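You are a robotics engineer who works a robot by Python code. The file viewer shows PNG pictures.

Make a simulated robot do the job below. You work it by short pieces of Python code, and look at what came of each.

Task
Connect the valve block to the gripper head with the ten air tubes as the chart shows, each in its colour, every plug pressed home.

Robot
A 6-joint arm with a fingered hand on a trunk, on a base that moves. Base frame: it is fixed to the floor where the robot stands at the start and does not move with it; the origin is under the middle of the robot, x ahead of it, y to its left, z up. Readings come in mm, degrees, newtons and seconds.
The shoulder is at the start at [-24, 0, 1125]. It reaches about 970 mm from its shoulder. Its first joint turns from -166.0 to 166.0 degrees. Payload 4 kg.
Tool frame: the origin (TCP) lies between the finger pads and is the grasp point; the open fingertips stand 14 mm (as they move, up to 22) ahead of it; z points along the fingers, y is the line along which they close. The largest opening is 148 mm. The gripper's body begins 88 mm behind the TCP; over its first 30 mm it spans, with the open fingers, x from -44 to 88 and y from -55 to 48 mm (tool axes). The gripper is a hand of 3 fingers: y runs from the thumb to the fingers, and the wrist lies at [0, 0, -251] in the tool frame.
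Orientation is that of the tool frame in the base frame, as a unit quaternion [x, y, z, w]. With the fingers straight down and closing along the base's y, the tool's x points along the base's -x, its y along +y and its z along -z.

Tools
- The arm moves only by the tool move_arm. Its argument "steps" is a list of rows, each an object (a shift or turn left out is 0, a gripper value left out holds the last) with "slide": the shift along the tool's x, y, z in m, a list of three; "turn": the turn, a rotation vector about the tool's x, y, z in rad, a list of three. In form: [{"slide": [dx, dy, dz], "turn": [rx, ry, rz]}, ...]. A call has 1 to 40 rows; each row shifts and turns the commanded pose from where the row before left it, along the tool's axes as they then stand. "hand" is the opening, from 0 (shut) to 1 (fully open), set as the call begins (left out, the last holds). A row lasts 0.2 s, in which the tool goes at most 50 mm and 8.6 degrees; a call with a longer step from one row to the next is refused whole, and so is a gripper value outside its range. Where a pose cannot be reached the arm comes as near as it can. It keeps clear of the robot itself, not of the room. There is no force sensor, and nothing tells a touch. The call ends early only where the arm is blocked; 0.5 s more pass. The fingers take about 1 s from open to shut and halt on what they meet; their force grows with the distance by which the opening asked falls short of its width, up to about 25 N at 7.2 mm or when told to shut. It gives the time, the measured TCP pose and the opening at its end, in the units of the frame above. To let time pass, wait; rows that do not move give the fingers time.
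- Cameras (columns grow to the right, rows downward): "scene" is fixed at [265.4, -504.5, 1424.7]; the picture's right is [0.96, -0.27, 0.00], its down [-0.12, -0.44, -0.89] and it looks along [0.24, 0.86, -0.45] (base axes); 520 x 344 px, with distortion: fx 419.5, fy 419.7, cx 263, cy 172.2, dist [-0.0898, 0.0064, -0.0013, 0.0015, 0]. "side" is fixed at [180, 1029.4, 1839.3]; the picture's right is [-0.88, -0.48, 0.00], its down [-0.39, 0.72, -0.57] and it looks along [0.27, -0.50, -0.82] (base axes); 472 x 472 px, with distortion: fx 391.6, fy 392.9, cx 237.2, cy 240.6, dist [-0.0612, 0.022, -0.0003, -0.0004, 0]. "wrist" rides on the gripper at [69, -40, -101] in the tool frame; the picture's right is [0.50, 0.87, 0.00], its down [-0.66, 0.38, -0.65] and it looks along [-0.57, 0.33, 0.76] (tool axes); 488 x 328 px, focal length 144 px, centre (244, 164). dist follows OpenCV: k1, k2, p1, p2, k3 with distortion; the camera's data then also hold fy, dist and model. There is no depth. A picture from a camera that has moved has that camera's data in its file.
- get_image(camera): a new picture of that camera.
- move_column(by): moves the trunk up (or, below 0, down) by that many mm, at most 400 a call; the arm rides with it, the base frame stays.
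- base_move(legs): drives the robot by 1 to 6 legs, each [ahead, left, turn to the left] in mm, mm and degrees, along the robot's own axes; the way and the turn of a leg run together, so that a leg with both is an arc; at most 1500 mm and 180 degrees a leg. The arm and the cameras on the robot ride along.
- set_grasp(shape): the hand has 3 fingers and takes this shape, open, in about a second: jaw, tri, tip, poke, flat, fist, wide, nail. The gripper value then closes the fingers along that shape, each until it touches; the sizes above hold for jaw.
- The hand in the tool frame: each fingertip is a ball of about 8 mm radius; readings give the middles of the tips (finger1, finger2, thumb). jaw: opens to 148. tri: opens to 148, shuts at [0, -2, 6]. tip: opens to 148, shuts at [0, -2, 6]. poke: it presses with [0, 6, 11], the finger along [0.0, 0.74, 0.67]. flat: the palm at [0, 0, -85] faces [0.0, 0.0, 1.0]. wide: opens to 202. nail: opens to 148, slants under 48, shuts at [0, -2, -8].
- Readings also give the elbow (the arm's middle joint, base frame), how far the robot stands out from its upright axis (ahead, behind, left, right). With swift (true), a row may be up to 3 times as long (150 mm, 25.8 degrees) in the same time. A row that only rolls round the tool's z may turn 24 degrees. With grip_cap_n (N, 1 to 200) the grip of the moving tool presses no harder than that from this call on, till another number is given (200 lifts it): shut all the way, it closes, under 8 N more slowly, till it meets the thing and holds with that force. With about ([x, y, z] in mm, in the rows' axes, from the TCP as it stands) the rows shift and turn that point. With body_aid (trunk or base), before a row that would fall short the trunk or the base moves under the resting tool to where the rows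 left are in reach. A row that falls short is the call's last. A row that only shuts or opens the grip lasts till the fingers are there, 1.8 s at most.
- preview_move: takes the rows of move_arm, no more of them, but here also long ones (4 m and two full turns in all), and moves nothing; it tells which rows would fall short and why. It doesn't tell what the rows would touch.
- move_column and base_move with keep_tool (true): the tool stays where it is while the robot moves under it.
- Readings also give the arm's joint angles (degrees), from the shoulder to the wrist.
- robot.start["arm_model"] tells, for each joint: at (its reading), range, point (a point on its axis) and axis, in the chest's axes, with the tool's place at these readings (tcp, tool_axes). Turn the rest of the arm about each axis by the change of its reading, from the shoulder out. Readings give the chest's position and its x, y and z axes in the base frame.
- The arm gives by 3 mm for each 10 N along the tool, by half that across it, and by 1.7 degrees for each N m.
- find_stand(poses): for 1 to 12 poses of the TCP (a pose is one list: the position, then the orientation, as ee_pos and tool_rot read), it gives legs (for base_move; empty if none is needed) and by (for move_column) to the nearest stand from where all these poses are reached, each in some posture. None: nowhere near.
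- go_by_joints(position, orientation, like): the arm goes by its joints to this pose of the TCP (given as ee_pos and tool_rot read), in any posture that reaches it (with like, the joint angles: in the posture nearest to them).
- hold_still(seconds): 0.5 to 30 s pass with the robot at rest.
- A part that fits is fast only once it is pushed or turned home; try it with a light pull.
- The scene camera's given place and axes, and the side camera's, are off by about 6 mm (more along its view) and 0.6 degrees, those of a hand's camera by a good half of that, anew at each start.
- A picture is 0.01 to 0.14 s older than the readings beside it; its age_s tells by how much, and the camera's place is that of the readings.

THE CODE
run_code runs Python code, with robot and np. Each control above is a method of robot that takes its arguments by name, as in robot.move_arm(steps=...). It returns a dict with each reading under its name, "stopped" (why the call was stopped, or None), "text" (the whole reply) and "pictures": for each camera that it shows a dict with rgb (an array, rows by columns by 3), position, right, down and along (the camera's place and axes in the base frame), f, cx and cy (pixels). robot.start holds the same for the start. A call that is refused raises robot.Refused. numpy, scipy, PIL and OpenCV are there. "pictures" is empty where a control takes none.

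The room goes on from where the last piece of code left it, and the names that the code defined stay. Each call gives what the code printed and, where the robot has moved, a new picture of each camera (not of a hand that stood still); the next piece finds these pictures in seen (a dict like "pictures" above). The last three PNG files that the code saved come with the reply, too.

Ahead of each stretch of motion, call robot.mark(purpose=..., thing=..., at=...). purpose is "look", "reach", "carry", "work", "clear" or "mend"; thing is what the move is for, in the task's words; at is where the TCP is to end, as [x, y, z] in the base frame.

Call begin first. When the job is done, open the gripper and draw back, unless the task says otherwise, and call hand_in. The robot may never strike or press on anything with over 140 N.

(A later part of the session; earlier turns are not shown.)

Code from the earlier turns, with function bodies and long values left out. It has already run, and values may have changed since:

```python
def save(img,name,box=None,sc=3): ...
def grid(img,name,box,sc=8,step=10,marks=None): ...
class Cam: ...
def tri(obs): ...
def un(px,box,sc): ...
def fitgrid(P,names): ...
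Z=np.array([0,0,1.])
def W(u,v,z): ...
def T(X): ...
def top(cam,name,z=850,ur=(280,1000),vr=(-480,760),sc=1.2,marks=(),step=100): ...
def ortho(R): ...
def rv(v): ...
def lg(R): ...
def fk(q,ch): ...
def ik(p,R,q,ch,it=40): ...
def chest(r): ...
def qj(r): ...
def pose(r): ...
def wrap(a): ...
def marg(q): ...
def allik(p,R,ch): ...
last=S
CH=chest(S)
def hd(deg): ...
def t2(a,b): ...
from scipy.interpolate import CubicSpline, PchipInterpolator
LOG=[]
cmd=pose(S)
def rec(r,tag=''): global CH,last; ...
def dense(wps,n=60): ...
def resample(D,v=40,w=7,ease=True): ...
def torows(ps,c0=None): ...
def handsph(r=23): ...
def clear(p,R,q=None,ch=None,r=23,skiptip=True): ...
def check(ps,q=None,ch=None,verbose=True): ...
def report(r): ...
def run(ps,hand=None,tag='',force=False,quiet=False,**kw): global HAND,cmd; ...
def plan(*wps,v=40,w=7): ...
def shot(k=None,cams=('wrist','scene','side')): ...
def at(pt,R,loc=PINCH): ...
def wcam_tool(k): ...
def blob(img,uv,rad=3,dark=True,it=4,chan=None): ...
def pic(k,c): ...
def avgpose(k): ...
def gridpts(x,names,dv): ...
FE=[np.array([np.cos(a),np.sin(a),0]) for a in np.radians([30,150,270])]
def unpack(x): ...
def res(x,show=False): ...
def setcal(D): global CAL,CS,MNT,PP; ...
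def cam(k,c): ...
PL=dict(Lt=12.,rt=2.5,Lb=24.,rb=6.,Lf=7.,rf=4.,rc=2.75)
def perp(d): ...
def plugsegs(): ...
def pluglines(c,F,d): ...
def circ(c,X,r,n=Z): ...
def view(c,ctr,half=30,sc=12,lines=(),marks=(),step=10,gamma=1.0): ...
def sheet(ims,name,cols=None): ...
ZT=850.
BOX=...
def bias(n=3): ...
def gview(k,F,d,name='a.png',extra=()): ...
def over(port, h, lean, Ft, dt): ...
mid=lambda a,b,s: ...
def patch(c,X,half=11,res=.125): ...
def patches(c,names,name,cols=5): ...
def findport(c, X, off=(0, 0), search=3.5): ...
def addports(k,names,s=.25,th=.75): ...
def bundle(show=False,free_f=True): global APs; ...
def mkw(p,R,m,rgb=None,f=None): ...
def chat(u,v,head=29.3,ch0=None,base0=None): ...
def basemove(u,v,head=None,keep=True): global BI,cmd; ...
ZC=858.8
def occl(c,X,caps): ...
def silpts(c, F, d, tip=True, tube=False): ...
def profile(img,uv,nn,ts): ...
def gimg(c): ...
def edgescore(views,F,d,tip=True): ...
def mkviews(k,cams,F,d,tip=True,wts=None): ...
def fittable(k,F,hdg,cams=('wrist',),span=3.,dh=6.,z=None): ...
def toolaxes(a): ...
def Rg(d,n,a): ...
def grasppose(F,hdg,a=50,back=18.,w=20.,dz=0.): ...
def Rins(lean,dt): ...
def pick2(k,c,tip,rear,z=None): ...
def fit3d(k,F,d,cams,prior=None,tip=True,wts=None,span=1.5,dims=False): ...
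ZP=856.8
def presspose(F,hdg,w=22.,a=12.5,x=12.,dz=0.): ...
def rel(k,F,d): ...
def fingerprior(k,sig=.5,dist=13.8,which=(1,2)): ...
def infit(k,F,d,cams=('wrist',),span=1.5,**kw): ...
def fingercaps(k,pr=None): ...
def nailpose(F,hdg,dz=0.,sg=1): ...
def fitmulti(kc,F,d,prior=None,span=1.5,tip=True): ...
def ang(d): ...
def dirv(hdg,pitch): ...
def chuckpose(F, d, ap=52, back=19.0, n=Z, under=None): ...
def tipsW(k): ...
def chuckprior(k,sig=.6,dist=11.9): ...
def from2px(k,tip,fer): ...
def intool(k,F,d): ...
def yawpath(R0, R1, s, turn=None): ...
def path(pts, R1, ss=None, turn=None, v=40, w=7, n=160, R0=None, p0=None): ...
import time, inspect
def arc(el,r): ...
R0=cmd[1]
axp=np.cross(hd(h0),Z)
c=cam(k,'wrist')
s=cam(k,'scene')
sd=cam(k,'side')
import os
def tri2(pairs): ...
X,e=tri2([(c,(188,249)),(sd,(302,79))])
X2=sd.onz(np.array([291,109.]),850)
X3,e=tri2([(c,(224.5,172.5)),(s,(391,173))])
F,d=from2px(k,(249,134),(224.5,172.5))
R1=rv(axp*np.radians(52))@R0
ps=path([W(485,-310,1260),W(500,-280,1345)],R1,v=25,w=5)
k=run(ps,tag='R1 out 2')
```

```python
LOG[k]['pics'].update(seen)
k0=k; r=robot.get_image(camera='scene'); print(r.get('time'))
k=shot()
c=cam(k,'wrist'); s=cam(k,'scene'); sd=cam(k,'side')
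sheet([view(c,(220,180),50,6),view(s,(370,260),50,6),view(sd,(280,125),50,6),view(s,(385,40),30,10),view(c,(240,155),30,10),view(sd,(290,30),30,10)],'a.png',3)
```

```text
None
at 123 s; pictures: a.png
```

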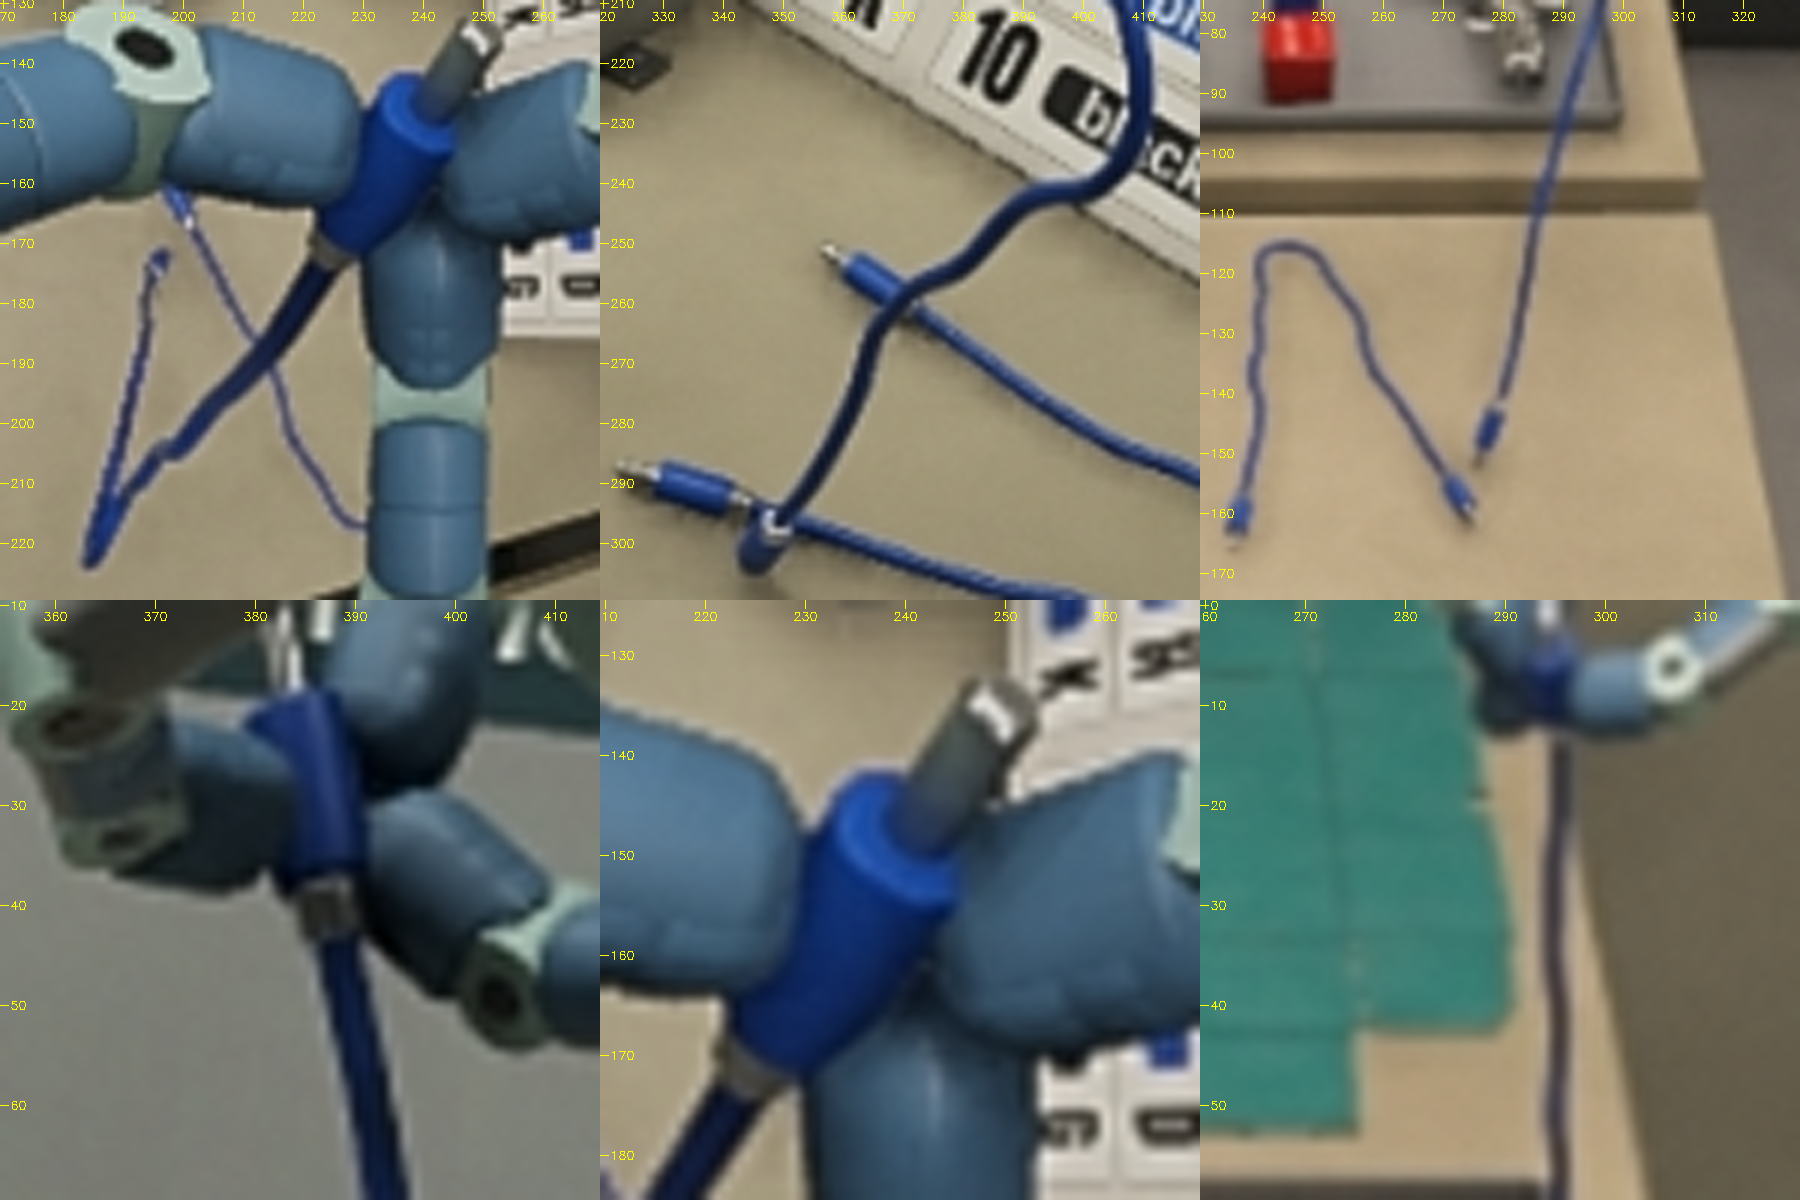

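```python
Ff,e1=tri([(c,(239.5,147.5)),(s,(383.5,20))]); Xf,e2=tri([(c,(225,172)),(s,(387,40.5))]); print(e1,e2,np.linalg.norm(Ff-Xf))
intool(k,Ff,(Ff-Xf)/np.linalg.norm(Ff-Xf))
B1,e=tri([(c,(195,175)),(s,(348.7,296.5)),(sd,(279,141.5))]); print('B ferrule',T(B1),e)
Kk,e=tri([(c,(184,223)),(s,(409,232))]); print('kink',T(Kk),e)
am=robot.start['arm_model']; print(am)
print(PL,ZP,ZC,ZT,BOX,FE)
```

```text
[array([0.5 , 0.66]), array([-0.47, -0.  ])] [array([-0.62, -0.75]), array([ 0.66, -0.04])] 28.381848808995947
in tool F [12.94 -6.69 -9.27] d [ 1.   -0.03 -0.06] a' -3 az -2
B ferrule [ 496.29 -272.69  888.79] [array([ 0.06, -0.11]), array([ 0.59, -0.09]), array([0.27, 0.13])]
kink [ 445.38 -379.42 1106.41] [array([-0.08, -0.1 ]), array([ 0.22, -0.01])]
{'at': [2.01, -9.84, 0.0, 103.11, 0.27, 79.11, -92.05], 'range': [[-164.0, 164.0], [-84.0, 118.0], [0.0, 0.0], [2.0, 147.0], [-164.0, 164.0], [-115.0, 115.0], [-172.0, 172.0]], 'point': [[30.0, 0.0, -167.5], [30.0, 0.0, 0.0], [10.8, 0.7, 110.7], [3.5, 0.9, 375.4], [116.0, -3.0, 407.0], [350.5, -11.3, 393.6], [359.8, -11.3, 324.2]], 'axis': [[0.0, 0.0, -1.0], [0.0352, 0.9994, 0.0], [0.0, 0.0, 0.0], [0.0352, 0.9994, 0.0], [0.9978, -0.0351, -0.0571], [0.0354, 0.9994, 0.0047], [0.1326, -0.0001, -0.9912]], 'slides': [False, False, False, False, False, False, False], 'tcp': [383.7, -11.3, 145.2], 'tool_axes': [[-0.9912, 0.0, -0.1326], [0.0, 1.0, -0.0001], [0.1326, -0.0001, -0.9912]]}
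{'Lt': 12.7, 'rt': 3.0, 'Lb': 24.3, 'rb': 6.5, 'Lf': 7.0, 'rf': 4.3, 'rc': 2.95} 856.8 858.8 850.0 {'valve': ([650, -43, 850.0], [773, 237, 943]), 'head': ([448, -64, 850.0], [551, 256, 907]), 'plate': ([458, -70, 850.0], [573, 258, 863]), 'jaws': ([400, -60, 850.0], [450, 252, 893]), 'table': ([333, -1500, 780], [1045, 1500, 850.0]), 'wall': ([1040, -2000, 0], [1200, 2000, 2500])} [array([0.87, 0.5 , 0.  ]), array([-0.87,  0.5 ,  0.  ]), array([-0., -1.,  0.])]
at 123 s; pictures: none, as the robot has not moved
```

```python
def Rn(h,pitch=0):
    d=hd(h); R=np.stack([d,np.cross(-Z,d),-Z],1); return rv(np.cross(d,Z)*np.radians(pitch))@R
def poses(wp,v=30,w=6,n=200):
    # smooth path through (point,R) way poses, starting at the commanded pose
    from scipy.spatial.transform import Rotation as Rot, RotationSpline
    P=np.array([cmd[0]]+[p for p,R in wp]); Rs=[cmd[1]]+[R for p,R in wp]
    da=np.array([np.degrees(np.linalg.norm(lg(Rs[i+1]@Rs[i].T))) for i in range(len(wp))])
    t=np.r_[0,np.cumsum(np.linalg.norm(np.diff(P,axis=0),axis=1)+da*2+10)]; tt=np.linspace(0,t[-1],n)
    Q=PchipInterpolator(t,T(P))(tt); qs=Rot.from_matrix(np.array(Rs)).as_quat()
    for i in range(1,len(qs)):
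        if qs[i]@qs[i-1]<0: qs[i]*=-1
    RR=Rot.from_quat(PchipInterpolator(t,qs)(tt)).as_matrix()
    return resample([(W(*q),R) for q,R in zip(Q,RR)],v,w)
wp=[(W(440,-190,1350),Rn(95,50)),(W(430,-200,1300),Rn(105,50)),(W(450,-290,1190),Rn(110,45)),(W(440,-360,1070),Rn(125,40)),(W(385,-340,965),Rn(142,25))]
ps=poses(wp,v=28,w=6); check(ps)
fin=(W(275,-272,866),Rn(150,0)); print(allik(*fin,CH))
```

```text
rows 25 ik True margin -13 maxdq 10 min|j5| 75 clear 124 table:fing q [ 12.  33.  89.   0.  75. -93.]
[array([  16.19,   19.81,  138.16,    8.23,   14.87, -113.26]), array([  16.21,   19.81,  138.15, -171.75,  -14.89,   66.7 ])]
at 123 s; pictures: none, as the robot has not moved
```

```python
wp=[(W(445,-195,1342),Rn(92,30)),(W(432,-205,1295),Rn(105,28)),(W(450,-290,1190),Rn(110,32)),(W(440,-360,1070),Rn(125,34)),(W(385,-340,965),Rn(142,25))]
ps=poses(wp,v=28,w=6)
robot.mark(purpose='carry',thing='blue tube',at=[float(x) for x in ps[-1][0]])
k=run(ps,tag='R1 lay')
```

```text
rows 25 ik True margin -1 maxdq 8 min|j5| 75 clear 124 table:fing q [ 12.  33.  89.   0.  75. -93.]
Traceback (most recent call last):
  File "code70", line 4, in <module>
    k=run(ps,tag='R1 lay')
  File "code7", line 74, in run
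    if not force and (not ok or md>25 or cl[0]<0): raise RuntimeError('path not ok %s %s %s'%(ok,md,cl))
                                                   ^^^^^^^^^^^^^^^^^^^^^^^^^^^^^^^^^^^^^^^^^^^^^^^^^^^^^
RuntimeError: path not ok False 8.082738944921445 (np.float64(123.91083726930935), 'table:fing')
at 123 s; pictures: none, as the robot has not moved
```

```python
wp=[(W(470,-235,1338),Rn(72,34)),(W(440,-195,1325),Rn(92,24)),(W(432,-210,1280),Rn(105,24)),(W(450,-290,1185),Rn(110,30)),(W(440,-360,1070),Rn(125,34)),(W(385,-340,965),Rn(142,25))]
ps=poses(wp,v=28,w=6)
robot.mark(purpose='carry',thing='blue tube',at=[float(x) for x in ps[-1][0]])
k=run(ps,tag='R1 lay')
```

```text
rows 26 ik True margin 5 maxdq 8 min|j5| 75 clear 124 table:fing q [ 12.  33.  89.   0.  75. -93.]
t=128.2 stop: None TCP(uvz) [ 387.94 -339.59  964.6 ] err(uvz) [ 2.94  0.41 -0.4 ] rot [-0.   -0.26  0.33] w 13.5 [[8.7, 5.8, -10.4], [-8.0, 7.2, -8.3], [0.2, -16.2, -8.5]] q [ 12.  34.  89.   0.  75. -94.]
at 128 s; pictures: scene, wrist, side
```

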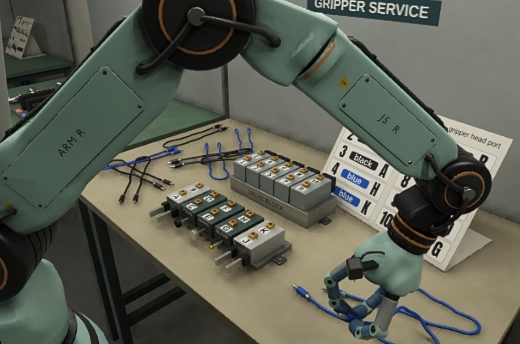

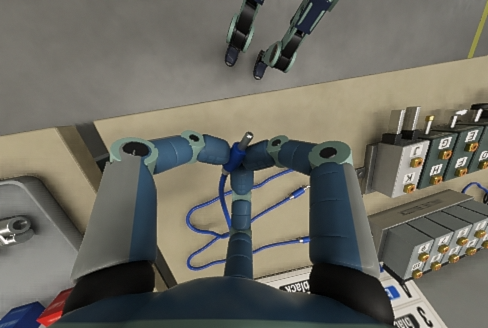

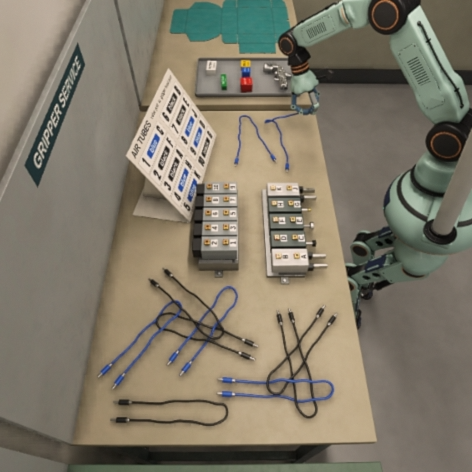

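```python
LOG[k]['pics'].update(seen)
c=cam(k,'wrist'); s=cam(k,'scene'); sd=cam(k,'side')
for v in [-350,-300,-250,-200,-150,300,350,400,450]: print(v,s.proj(W(285,v,820)).round(),sd.proj(W(285,v,820)).round())
for nm,px in [('kink',(188,218)),('Bfer',(289,170)),('R2n',(305,186))]: print(nm,T(c.onz(np.array(px,float),856)))
sheet([top(sd,None,853,(250,720),(-520,0),1.6,step=50),top(c,None,853,(250,720),(-520,0),1.6,step=50)],'a.png')
```

```text
-350 [304. 428.] [331. 142.]
-300 [279. 406.] [333. 151.]
-250 [256. 386.] [335. 160.]
-200 [236. 368.] [337. 170.]
-150 [217. 351.] [339. 180.]
300 [100. 242.] [363. 293.]
350 [ 92. 233.] [366. 309.]
400 [ 83. 225.] [370. 326.]
450 [ 76. 218.] [373. 343.]
kink [ 512.39 -435.05  856.  ]
Bfer [ 469.87 -240.8   856.  ]
R2n [ 512.97 -208.92  856.  ]
at 128 s; pictures: a.png
```

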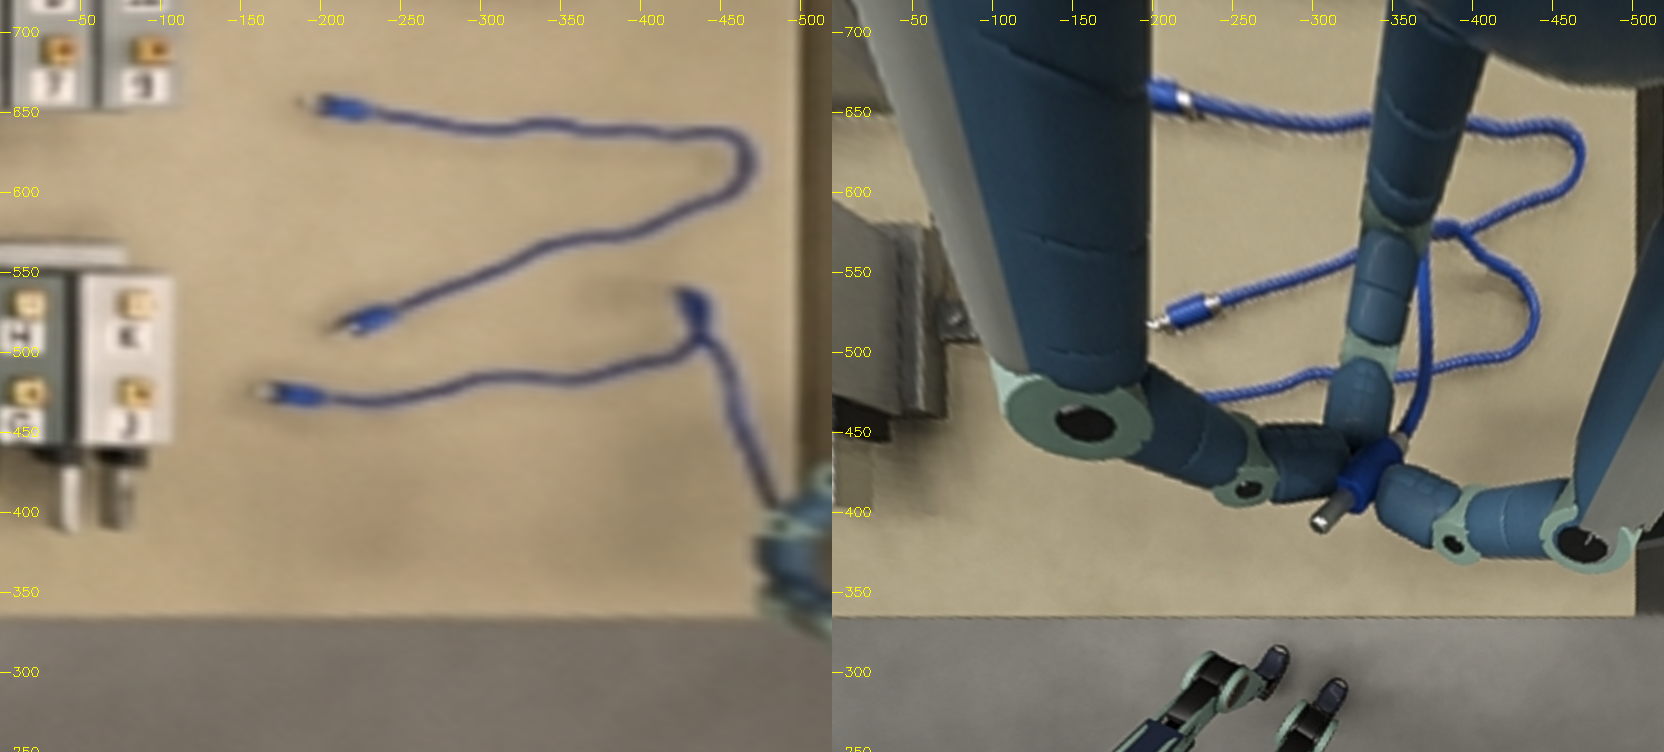

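```python
wp=[(W(315,-320,900),Rn(152,8)),(W(272,-305,856),Rn(156,0))]
ps=poses(wp,v=28,w=6)
robot.mark(purpose='carry',thing='blue tube',at=[float(x) for x in ps[-1][0]])
k=run(ps,tag='R1 edge',force=True)
```

```text
rows 8 ik True margin 13 maxdq 10 min|j5| 16 clear 39 table:fing q [  20.   23.  134.   10.   16. -125.]
t=130.2 stop: None TCP(uvz) [ 273.57 -305.34  853.9 ] err(uvz) [ 1.57 -0.34 -2.1 ] rot [0.05 0.1  0.09] w 13.5 [[8.7, 5.8, -10.4], [-8.0, 7.2, -8.3], [0.2, -16.2, -8.5]] q [  20.   24.  134.    9.   16. -124.]
at 130 s; pictures: scene, wrist, side
```

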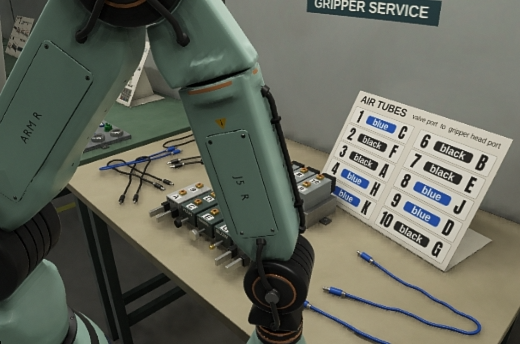

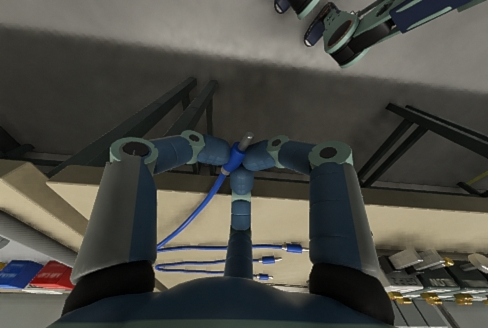

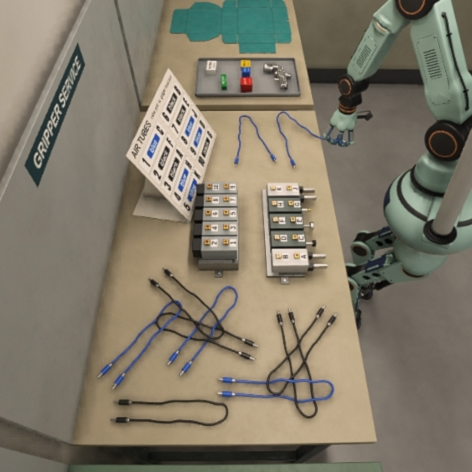

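```python
p,R=cmd
ps=[(p,R),(p+Z*2,R),(p+Z*10,R),(p+Z*20,R),(p+Z*26,R)]
robot.mark(purpose='clear',thing='blue tube',at=[float(x) for x in ps[-1][0]])
k1=run(ps,hand=0.3,tag='R1 rel',force=True,quiet=True); shot()
r=robot.set_grasp(shape='jaw'); k=rec(r,'jaw'); report(r); shot()
sheet([view(cam(k1,'wrist'),(235,160),60,7),view(cam(k,'wrist'),(235,160),60,7),view(cam(k1,'side'),(332,148),30,14),view(cam(k,'side'),(332,148),30,14)],'a.png',2)
```

```text
t=132.3 stop: None TCP(uvz) [ 273.44 -305.16  880.3 ] err(uvz) [ 1.44 -0.16 -1.7 ] rot [0.1  0.2  0.09] w 43.1 [[25.7, 15.2, -8.0], [-25.8, 16.4, -7.6], [-0.2, -29.9, -7.4]] q [  20.   19.  134.    7.   20. -122.]
t=133.2 stop: None TCP(uvz) [ 273.44 -305.16  880.1 ] err(uvz) [ 1.44 -0.16 -1.9 ] rot [0.1  0.2  0.09] w 144.8 [[70.9, 40.9, 6.1], [-71.0, 41.1, 5.8], [0.5, -80.7, 5.6]] q [  20.   20.  134.    7.   20. -122.]
at 133 s; pictures: scene, wrist, side, a.png
```

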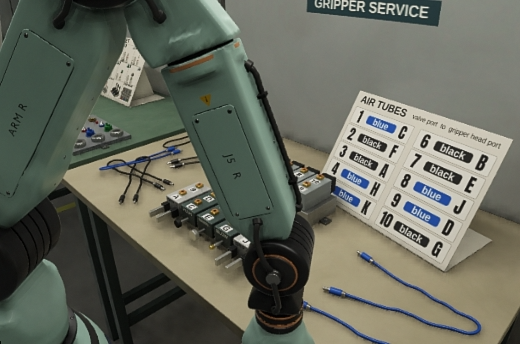

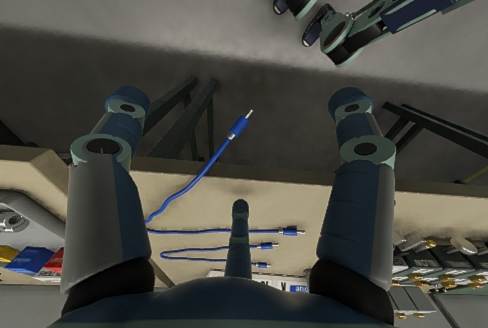

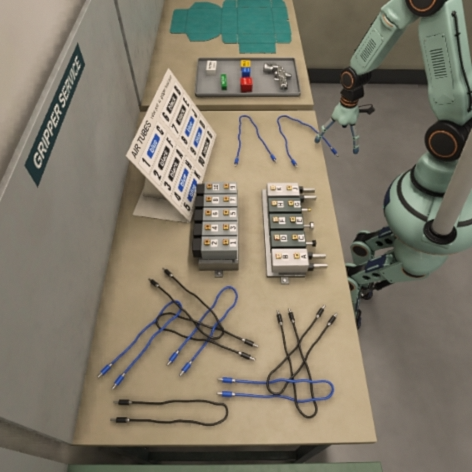

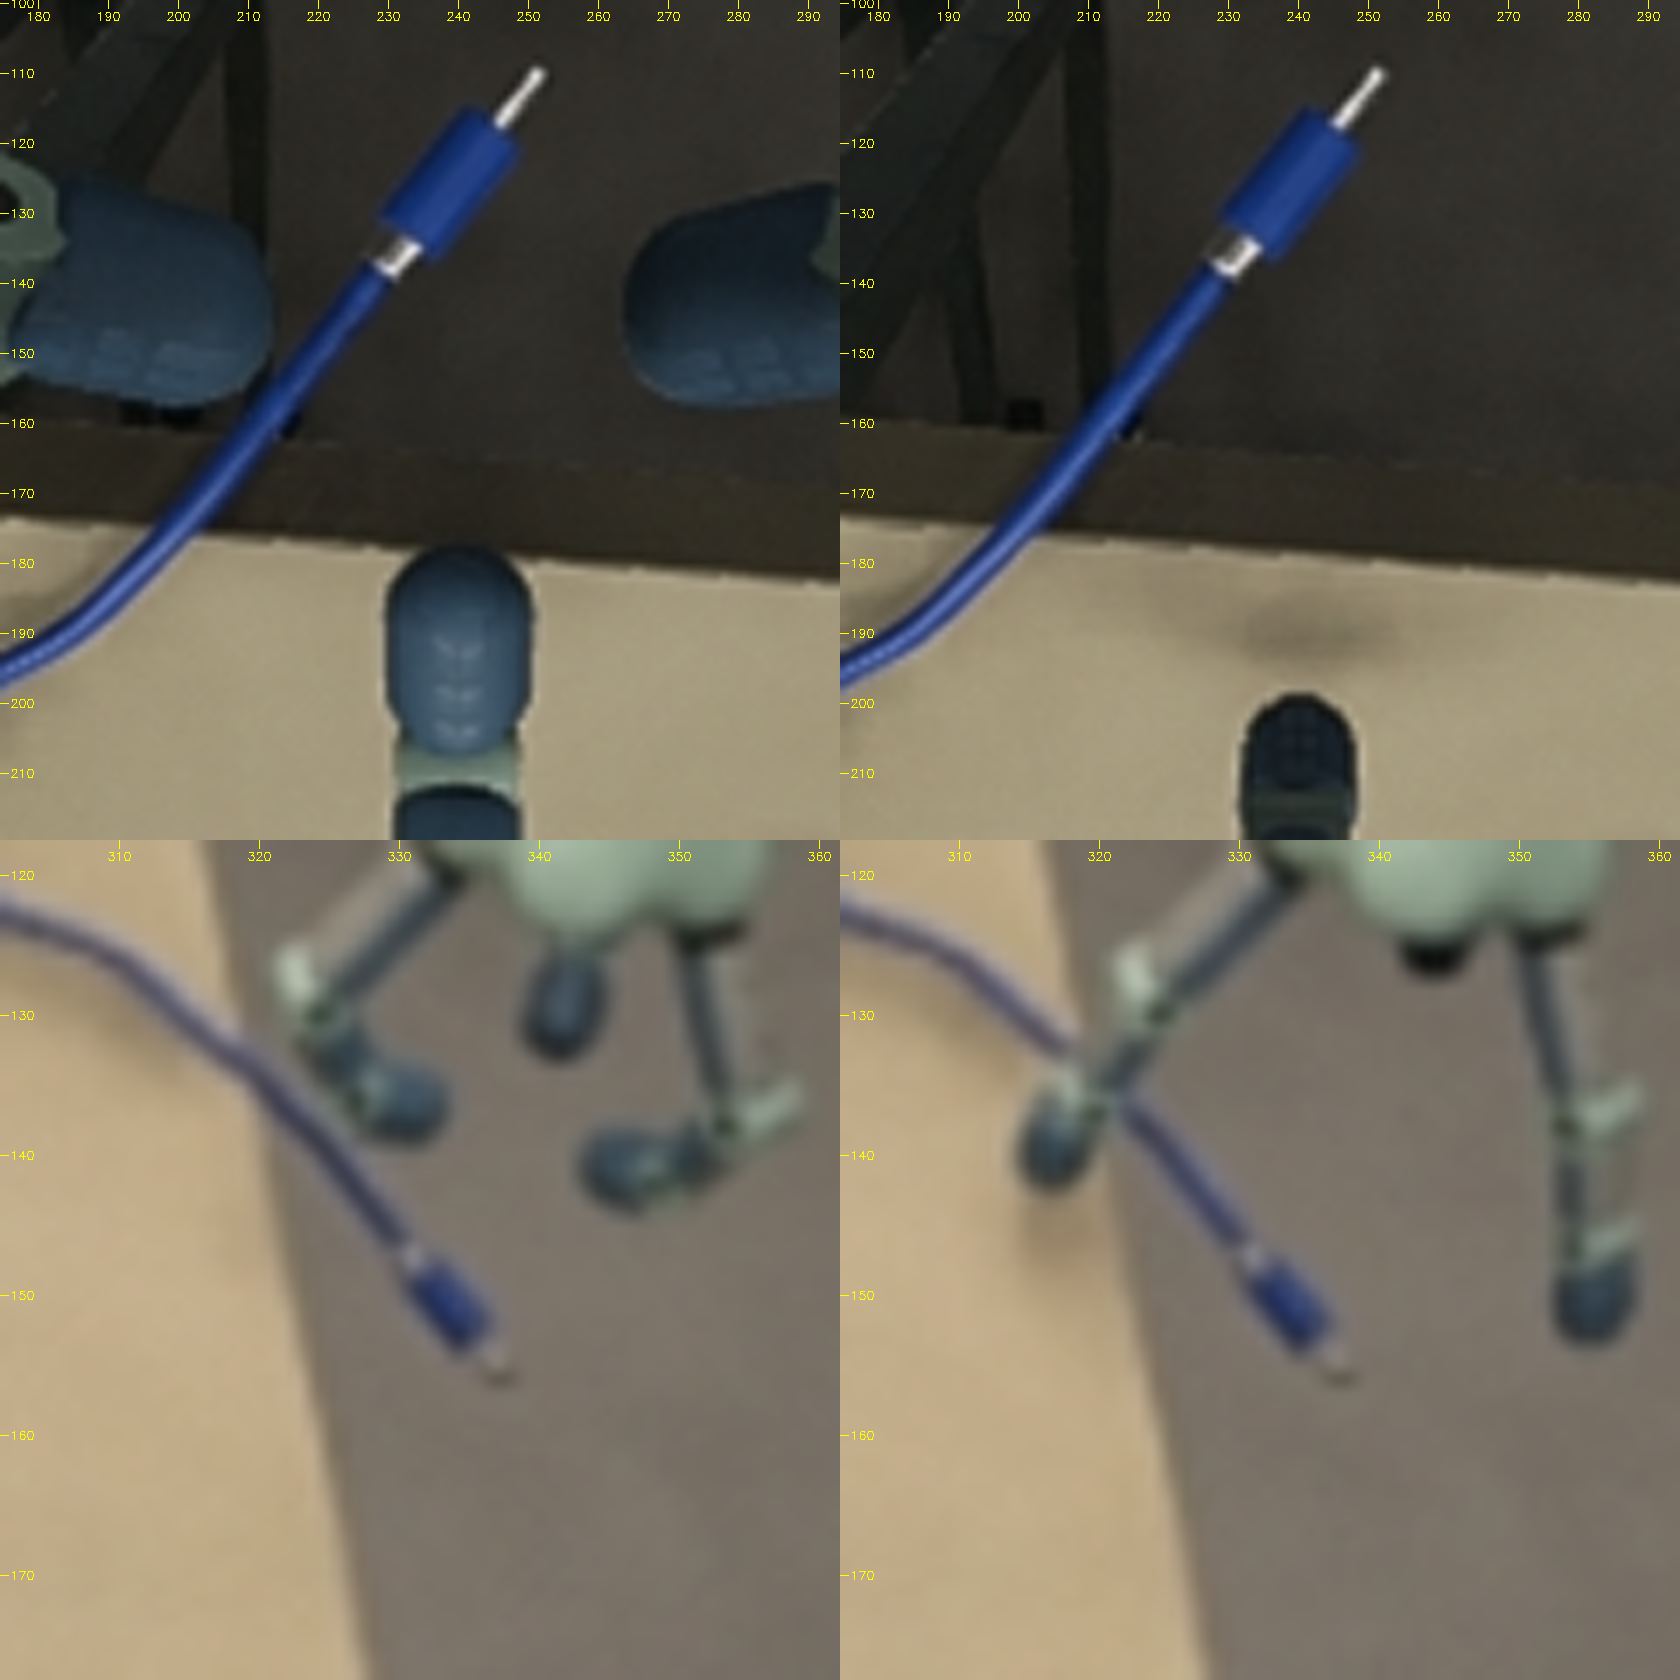

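```python
c=cam(k,'wrist'); sd=cam(k,'side')
Xc,e1=tri([(c,(239.2,125.4)),(sd,(333.7,150.8))]); Xt,e2=tri([(c,(251.6,109.3)),(sd,(337.2,156))]); Xf,e3=tri([(c,(231.2,135.9)),(sd,(331,147.2))])
print(T(Xc),e1,T(Xt),e2,T(Xf),e3,np.linalg.norm(Xt-Xf))
d=(Xt-Xf)/np.linalg.norm(Xt-Xf); F=Xc+12.15*d; print(ang(d))
out=fitmulti([(k,'wrist'),(k,'side')],F,d); print(out)
```

```text
[ 278.37 -306.84  812.87] [array([ 0.02, -0.03]), array([-0.01, -0.01])] [ 263.33 -293.72  797.97] [array([-0.31,  0.41]), array([0.13, 0.09])] [ 288.88 -315.69  822.41] [array([-0.31,  0.34]), array([0.1 , 0.11])] 41.63110790643177
hdg 139.3 pitch -35.9
(array([ 384.56, -128.03,  805.53]), array([-0.79,  0.25, -0.56]))
at 133 s; pictures: none, as the robot has not moved
```

```python
FA,dA=out
for i,e in enumerate(LOG):
    if 'wrist' in e['pics']: print(i,e['tag'],e['r'].get('shape'),e['r']['grip_width'],e['r']['fingertips'],list(e['pics']))
```

```text
0 start jaw 148.0 [[70.6, 41.1, 5.4], [-71.1, 40.7, 6.8], [-0.4, -82.1, 5.6]] ['scene', 'wrist', 'side']
1 way1 jaw 41.2 [[21.2, 12.1, 6.0], [-22.4, 12.4, 6.4], [-0.5, -31.3, 6.4]] ['wrist', 'scene', 'side']
2 pre1 jaw 29.6 [[19.9, 11.7, 6.7], [-19.9, 12.7, 6.6], [-0.4, -22.3, 5.9]] ['wrist', 'scene', 'side']
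3 down1 jaw 26.9 [[17.4, 9.4, 5.5], [-17.9, 9.9, 6.3], [0.4, -21.1, 5.4]] ['wrist', 'scene', 'side']
4 down2 jaw 26.9 [[18.7, 9.0, 5.3], [-17.9, 9.9, 6.3], [-0.6, -21.4, 6.2]] ['wrist', 'scene', 'side']
5 close jaw 5.0 [[9.5, 0.6, 4.8], [-10.0, 3.9, 4.1], [0.8, -3.7, 2.5]] ['wrist', 'scene', 'side']
6 reopen jaw 23.4 [[18.4, 8.6, 5.8], [-16.6, 9.0, 5.7], [0.3, -20.1, 5.8]] ['wrist', 'scene', 'side']
7 pinch jaw 13.3 [[12.0, 4.3, 3.9], [-11.1, 2.9, 3.8], [-0.2, -7.6, 2.2]] ['wrist', 'scene', 'side']
8 lift jaw 12.7 [[12.0, 4.3, 3.9], [-11.6, 3.7, 5.3], [-0.3, -8.6, 2.7]] ['wrist', 'scene', 'side']
9 carry jaw 9.9 [[12.5, 6.7, 5.4], [-11.4, 6.5, 6.5], [0.3, -13.0, 5.7]] ['wrist', 'scene', 'side']
10 base jaw 9.9 [[12.5, 6.7, 5.4], [-11.4, 6.5, 6.5], [0.3, -13.0, 5.7]] ['wrist', 'scene', 'side']
11 preB jaw 25.9 [[16.8, 11.7, 6.5], [-19.0, 10.0, 5.6], [-0.1, -21.2, 6.0]] ['wrist', 'scene', 'side']
12 downB jaw 26.0 [[17.5, 10.4, 5.6], [-19.1, 9.6, 5.9], [-0.1, -21.2, 6.0]] ['wrist', 'scene', 'side']
13 pinch jaw 15.7 [[12.9, 5.9, 5.2], [-13.1, 5.5, 5.6], [-0.8, -10.8, 3.2]] ['wrist', 'scene', 'side']
14 reopen jaw 21.5 [[15.8, 7.7, 4.8], [-14.8, 8.3, 5.6], [0.5, -18.3, 6.2]] ['wrist', 'scene', 'side']
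15 pinch jaw 19.5 [[13.1, 6.1, 4.0], [-12.1, 5.9, 4.4], [-0.6, -13.3, 3.9]] ['wrist', 'scene', 'side']
16 lift jaw 19.5 [[13.1, 6.1, 4.0], [-12.1, 5.9, 4.4], [-0.6, -13.3, 3.9]] ['wrist', 'scene', 'side']
17 raise jaw 11.4 [[12.0, 6.1, 5.6], [-11.7, 7.1, 5.9], [-0.3, -14.4, 6.4]] ['wrist', 'scene', 'side']
18 preB jaw 20.8 [[16.2, 8.4, 6.4], [-16.2, 8.6, 6.4], [0.5, -18.9, 5.7]] ['wrist', 'scene', 'side']
19 downB jaw 20.8 [[16.2, 8.4, 6.4], [-16.2, 8.6, 6.4], [0.5, -18.9, 5.7]] ['wrist', 'scene', 'side']
20 pinch jaw 14.6 [[11.0, 4.6, 4.7], [-10.4, 3.8, 3.7], [0.0, -11.5, 3.0]] ['wrist', 'scene', 'side']
21 preB jaw 25.4 [[16.5, 10.6, 6.3], [-17.7, 9.3, 5.3], [-0.6, -20.1, 5.8]] ['wrist', 'scene', 'side']
22 downB jaw 18.6 [[15.1, 7.8, 5.9], [-15.0, 8.9, 5.9], [0.1, -16.2, 6.2]] ['wrist', 'scene', 'side']
23 pinch jaw 15.6 [[8.7, 5.1, 3.8], [-12.2, 6.9, 5.3], [0.7, -14.5, 4.6]] ['wrist', 'scene', 'side']
24 raise jaw 15.0 [[7.6, 5.2, 3.4], [-12.2, 6.9, 5.3], [0.7, -14.5, 4.6]] ['wrist', 'scene', 'side']
25 raise jaw 11.4 [[11.0, 6.0, 4.8], [-10.7, 6.0, 6.1], [-0.4, -14.2, 5.8]] ['wrist', 'scene', 'side']
26 preB jaw 22.4 [[15.3, 9.3, 5.1], [-17.5, 9.0, 6.1], [0.1, -18.7, 6.4]] ['wrist', 'scene', 'side']
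27 presstip jaw 22.3 [[16.9, 9.0, 5.8], [-17.5, 9.0, 6.1], [0.1, -18.7, 6.4]] ['wrist', 'scene', 'side']
28 pinch jaw 14.6 [[9.5, 5.3, 5.0], [-11.8, 7.0, 3.8], [0.1, -12.3, 5.4]] ['wrist', 'scene', 'side']
29 preB jaw 25.6 [[18.4, 9.8, 5.8], [-18.1, 9.6, 6.0], [0.4, -21.4, 6.5]] ['wrist', 'scene', 'side']
32 slide jaw 11.3 [[11.2, 6.7, 7.0], [-11.1, 6.6, 5.2], [0.7, -14.1, 6.2]] ['wrist', 'scene', 'side']
35 nail24 nail 26.6 [[18.4, 10.4, -7.5], [-18.8, 10.2, -8.2], [0.7, -21.6, -8.3]] ['wrist', 'scene', 'side']
36 downN nail 31.9 [[20.4, 11.8, -8.2], [-21.0, 12.0, -8.8], [0.2, -23.9, -8.6]] ['wrist', 'scene', 'side']
37 downN nail 31.9 [[20.4, 11.8, -8.2], [-21.0, 12.0, -8.8], [0.2, -23.9, -8.6]] ['wrist', 'scene', 'side']
38 shutN nail 16.1 [[12.7, 8.6, -8.4], [-11.7, 7.0, -9.4], [0.8, -15.9, -8.6]] ['wrist', 'scene', 'side']
39 slide nail 15.8 [[13.4, 7.0, -9.3], [-11.7, 7.0, -9.4], [0.8, -15.9, -8.6]] ['wrist', 'scene', 'side']
40 slide nail 15.8 [[13.4, 7.0, -9.3], [-11.7, 7.0, -9.4], [0.8, -15.9, -8.6]] ['wrist', 'scene', 'side']
42 release nail 38.1 [[23.5, 14.1, -9.3], [-23.8, 13.4, -8.0], [-0.3, -28.8, -8.0]] ['wrist', 'scene', 'side']
43 up nail 38.1 [[23.5, 14.1, -9.3], [-23.8, 13.4, -8.0], [-0.3, -28.8, -8.0]] ['wrist', 'scene', 'side']
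45 preC jaw 24.0 [[16.7, 9.7, 5.5], [-17.8, 9.8, 5.6], [-0.4, -21.7, 6.3]] ['wrist', 'scene', 'side']
46 downC jaw 24.0 [[17.8, 10.0, 5.7], [-18.0, 9.2, 5.7], [-0.2, -19.6, 5.6]] ['wrist', 'scene', 'side']
47 grip jaw 12.3 [[6.8, 3.8, 3.1], [-10.2, 5.8, 4.8], [0.0, -14.5, 6.4]] ['wrist', 'scene', 'side']
48 raise jaw 12.4 [[7.9, 4.0, 3.9], [-11.4, 5.8, 4.3], [-0.3, -13.4, 4.8]] ['wrist', 'scene', 'side']
49 raise jaw 9.3 [[3.9, 1.2, 1.1], [-4.5, 6.1, 2.8], [-0.6, -9.5, 3.9]] ['wrist', 'scene', 'side']
50 wait jaw 0.2 [[6.1, 3.2, 5.9], [-5.0, 3.1, 6.7], [0.1, -6.0, 5.9]] ['wrist', 'scene', 'side']
52 preN nail 34.2 [[20.8, 13.1, -8.5], [-21.2, 13.0, -8.6], [0.3, -25.1, -8.5]] ['wrist']
55 pull nail 0.0 [[5.7, 3.5, -7.4], [-7.0, 3.2, -7.1], [0.6, -7.7, -8.2]] ['wrist', 'scene', 'side']
56 preN nail 32.8 [[21.7, 13.0, -7.3], [-22.6, 12.3, -8.8], [0.4, -24.7, -8.2]] ['wrist', 'scene']
57 downN nail 33.7 [[21.3, 12.0, -7.7], [-22.6, 12.3, -8.8], [0.4, -24.7, -8.2]] ['wrist']
58 shutN nail 16.5 [[10.9, 6.8, -10.5], [-10.1, 8.4, -10.5], [0.6, -15.7, -9.1]] ['wrist']
59 lift nail 15.4 [[10.1, 7.3, -10.9], [-10.1, 8.4, -10.5], [0.6, -15.7, -9.1]] ['wrist', 'scene', 'side']
60 R1 out 1 nail 13.2 [[9.1, 6.8, -10.5], [-7.7, 8.0, -9.5], [0.2, -16.2, -8.5]] ['scene', 'wrist', 'side']
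61 R1 out 2 nail 13.6 [[9.1, 6.8, -10.5], [-8.8, 6.8, -10.1], [0.2, -16.2, -8.5]] ['scene', 'wrist', 'side']
62 R1 lay nail 13.5 [[8.7, 5.8, -10.4], [-8.0, 7.2, -8.3], [0.2, -16.2, -8.5]] ['scene', 'wrist', 'side']
64 R1 rel nail 43.1 [[25.7, 15.2, -8.0], [-25.8, 16.4, -7.6], [-0.2, -29.9, -7.4]] ['wrist', 'scene', 'side']
65 jaw jaw 144.8 [[70.9, 40.9, 6.1], [-71.0, 41.1, 5.8], [0.5, -80.7, 5.6]] ['wrist', 'scene', 'side']
at 133 s; pictures: none, as the robot has not moved
```

```python
sheet([view(cam(i,'wrist'),(244,165),110,3,step=20) for i in (45,46,47,48,49,16)],'a.png',3)
sheet([view(cam(i,'scene'),cam(i,'scene').proj(avgpose(i)[0]-20*avgpose(i)[1][:,2]),40,8,step=20) for i in (45,46,47,48,49,16)],'b.png',3)
```

```text
at 133 s; pictures: a.png, b.png
```

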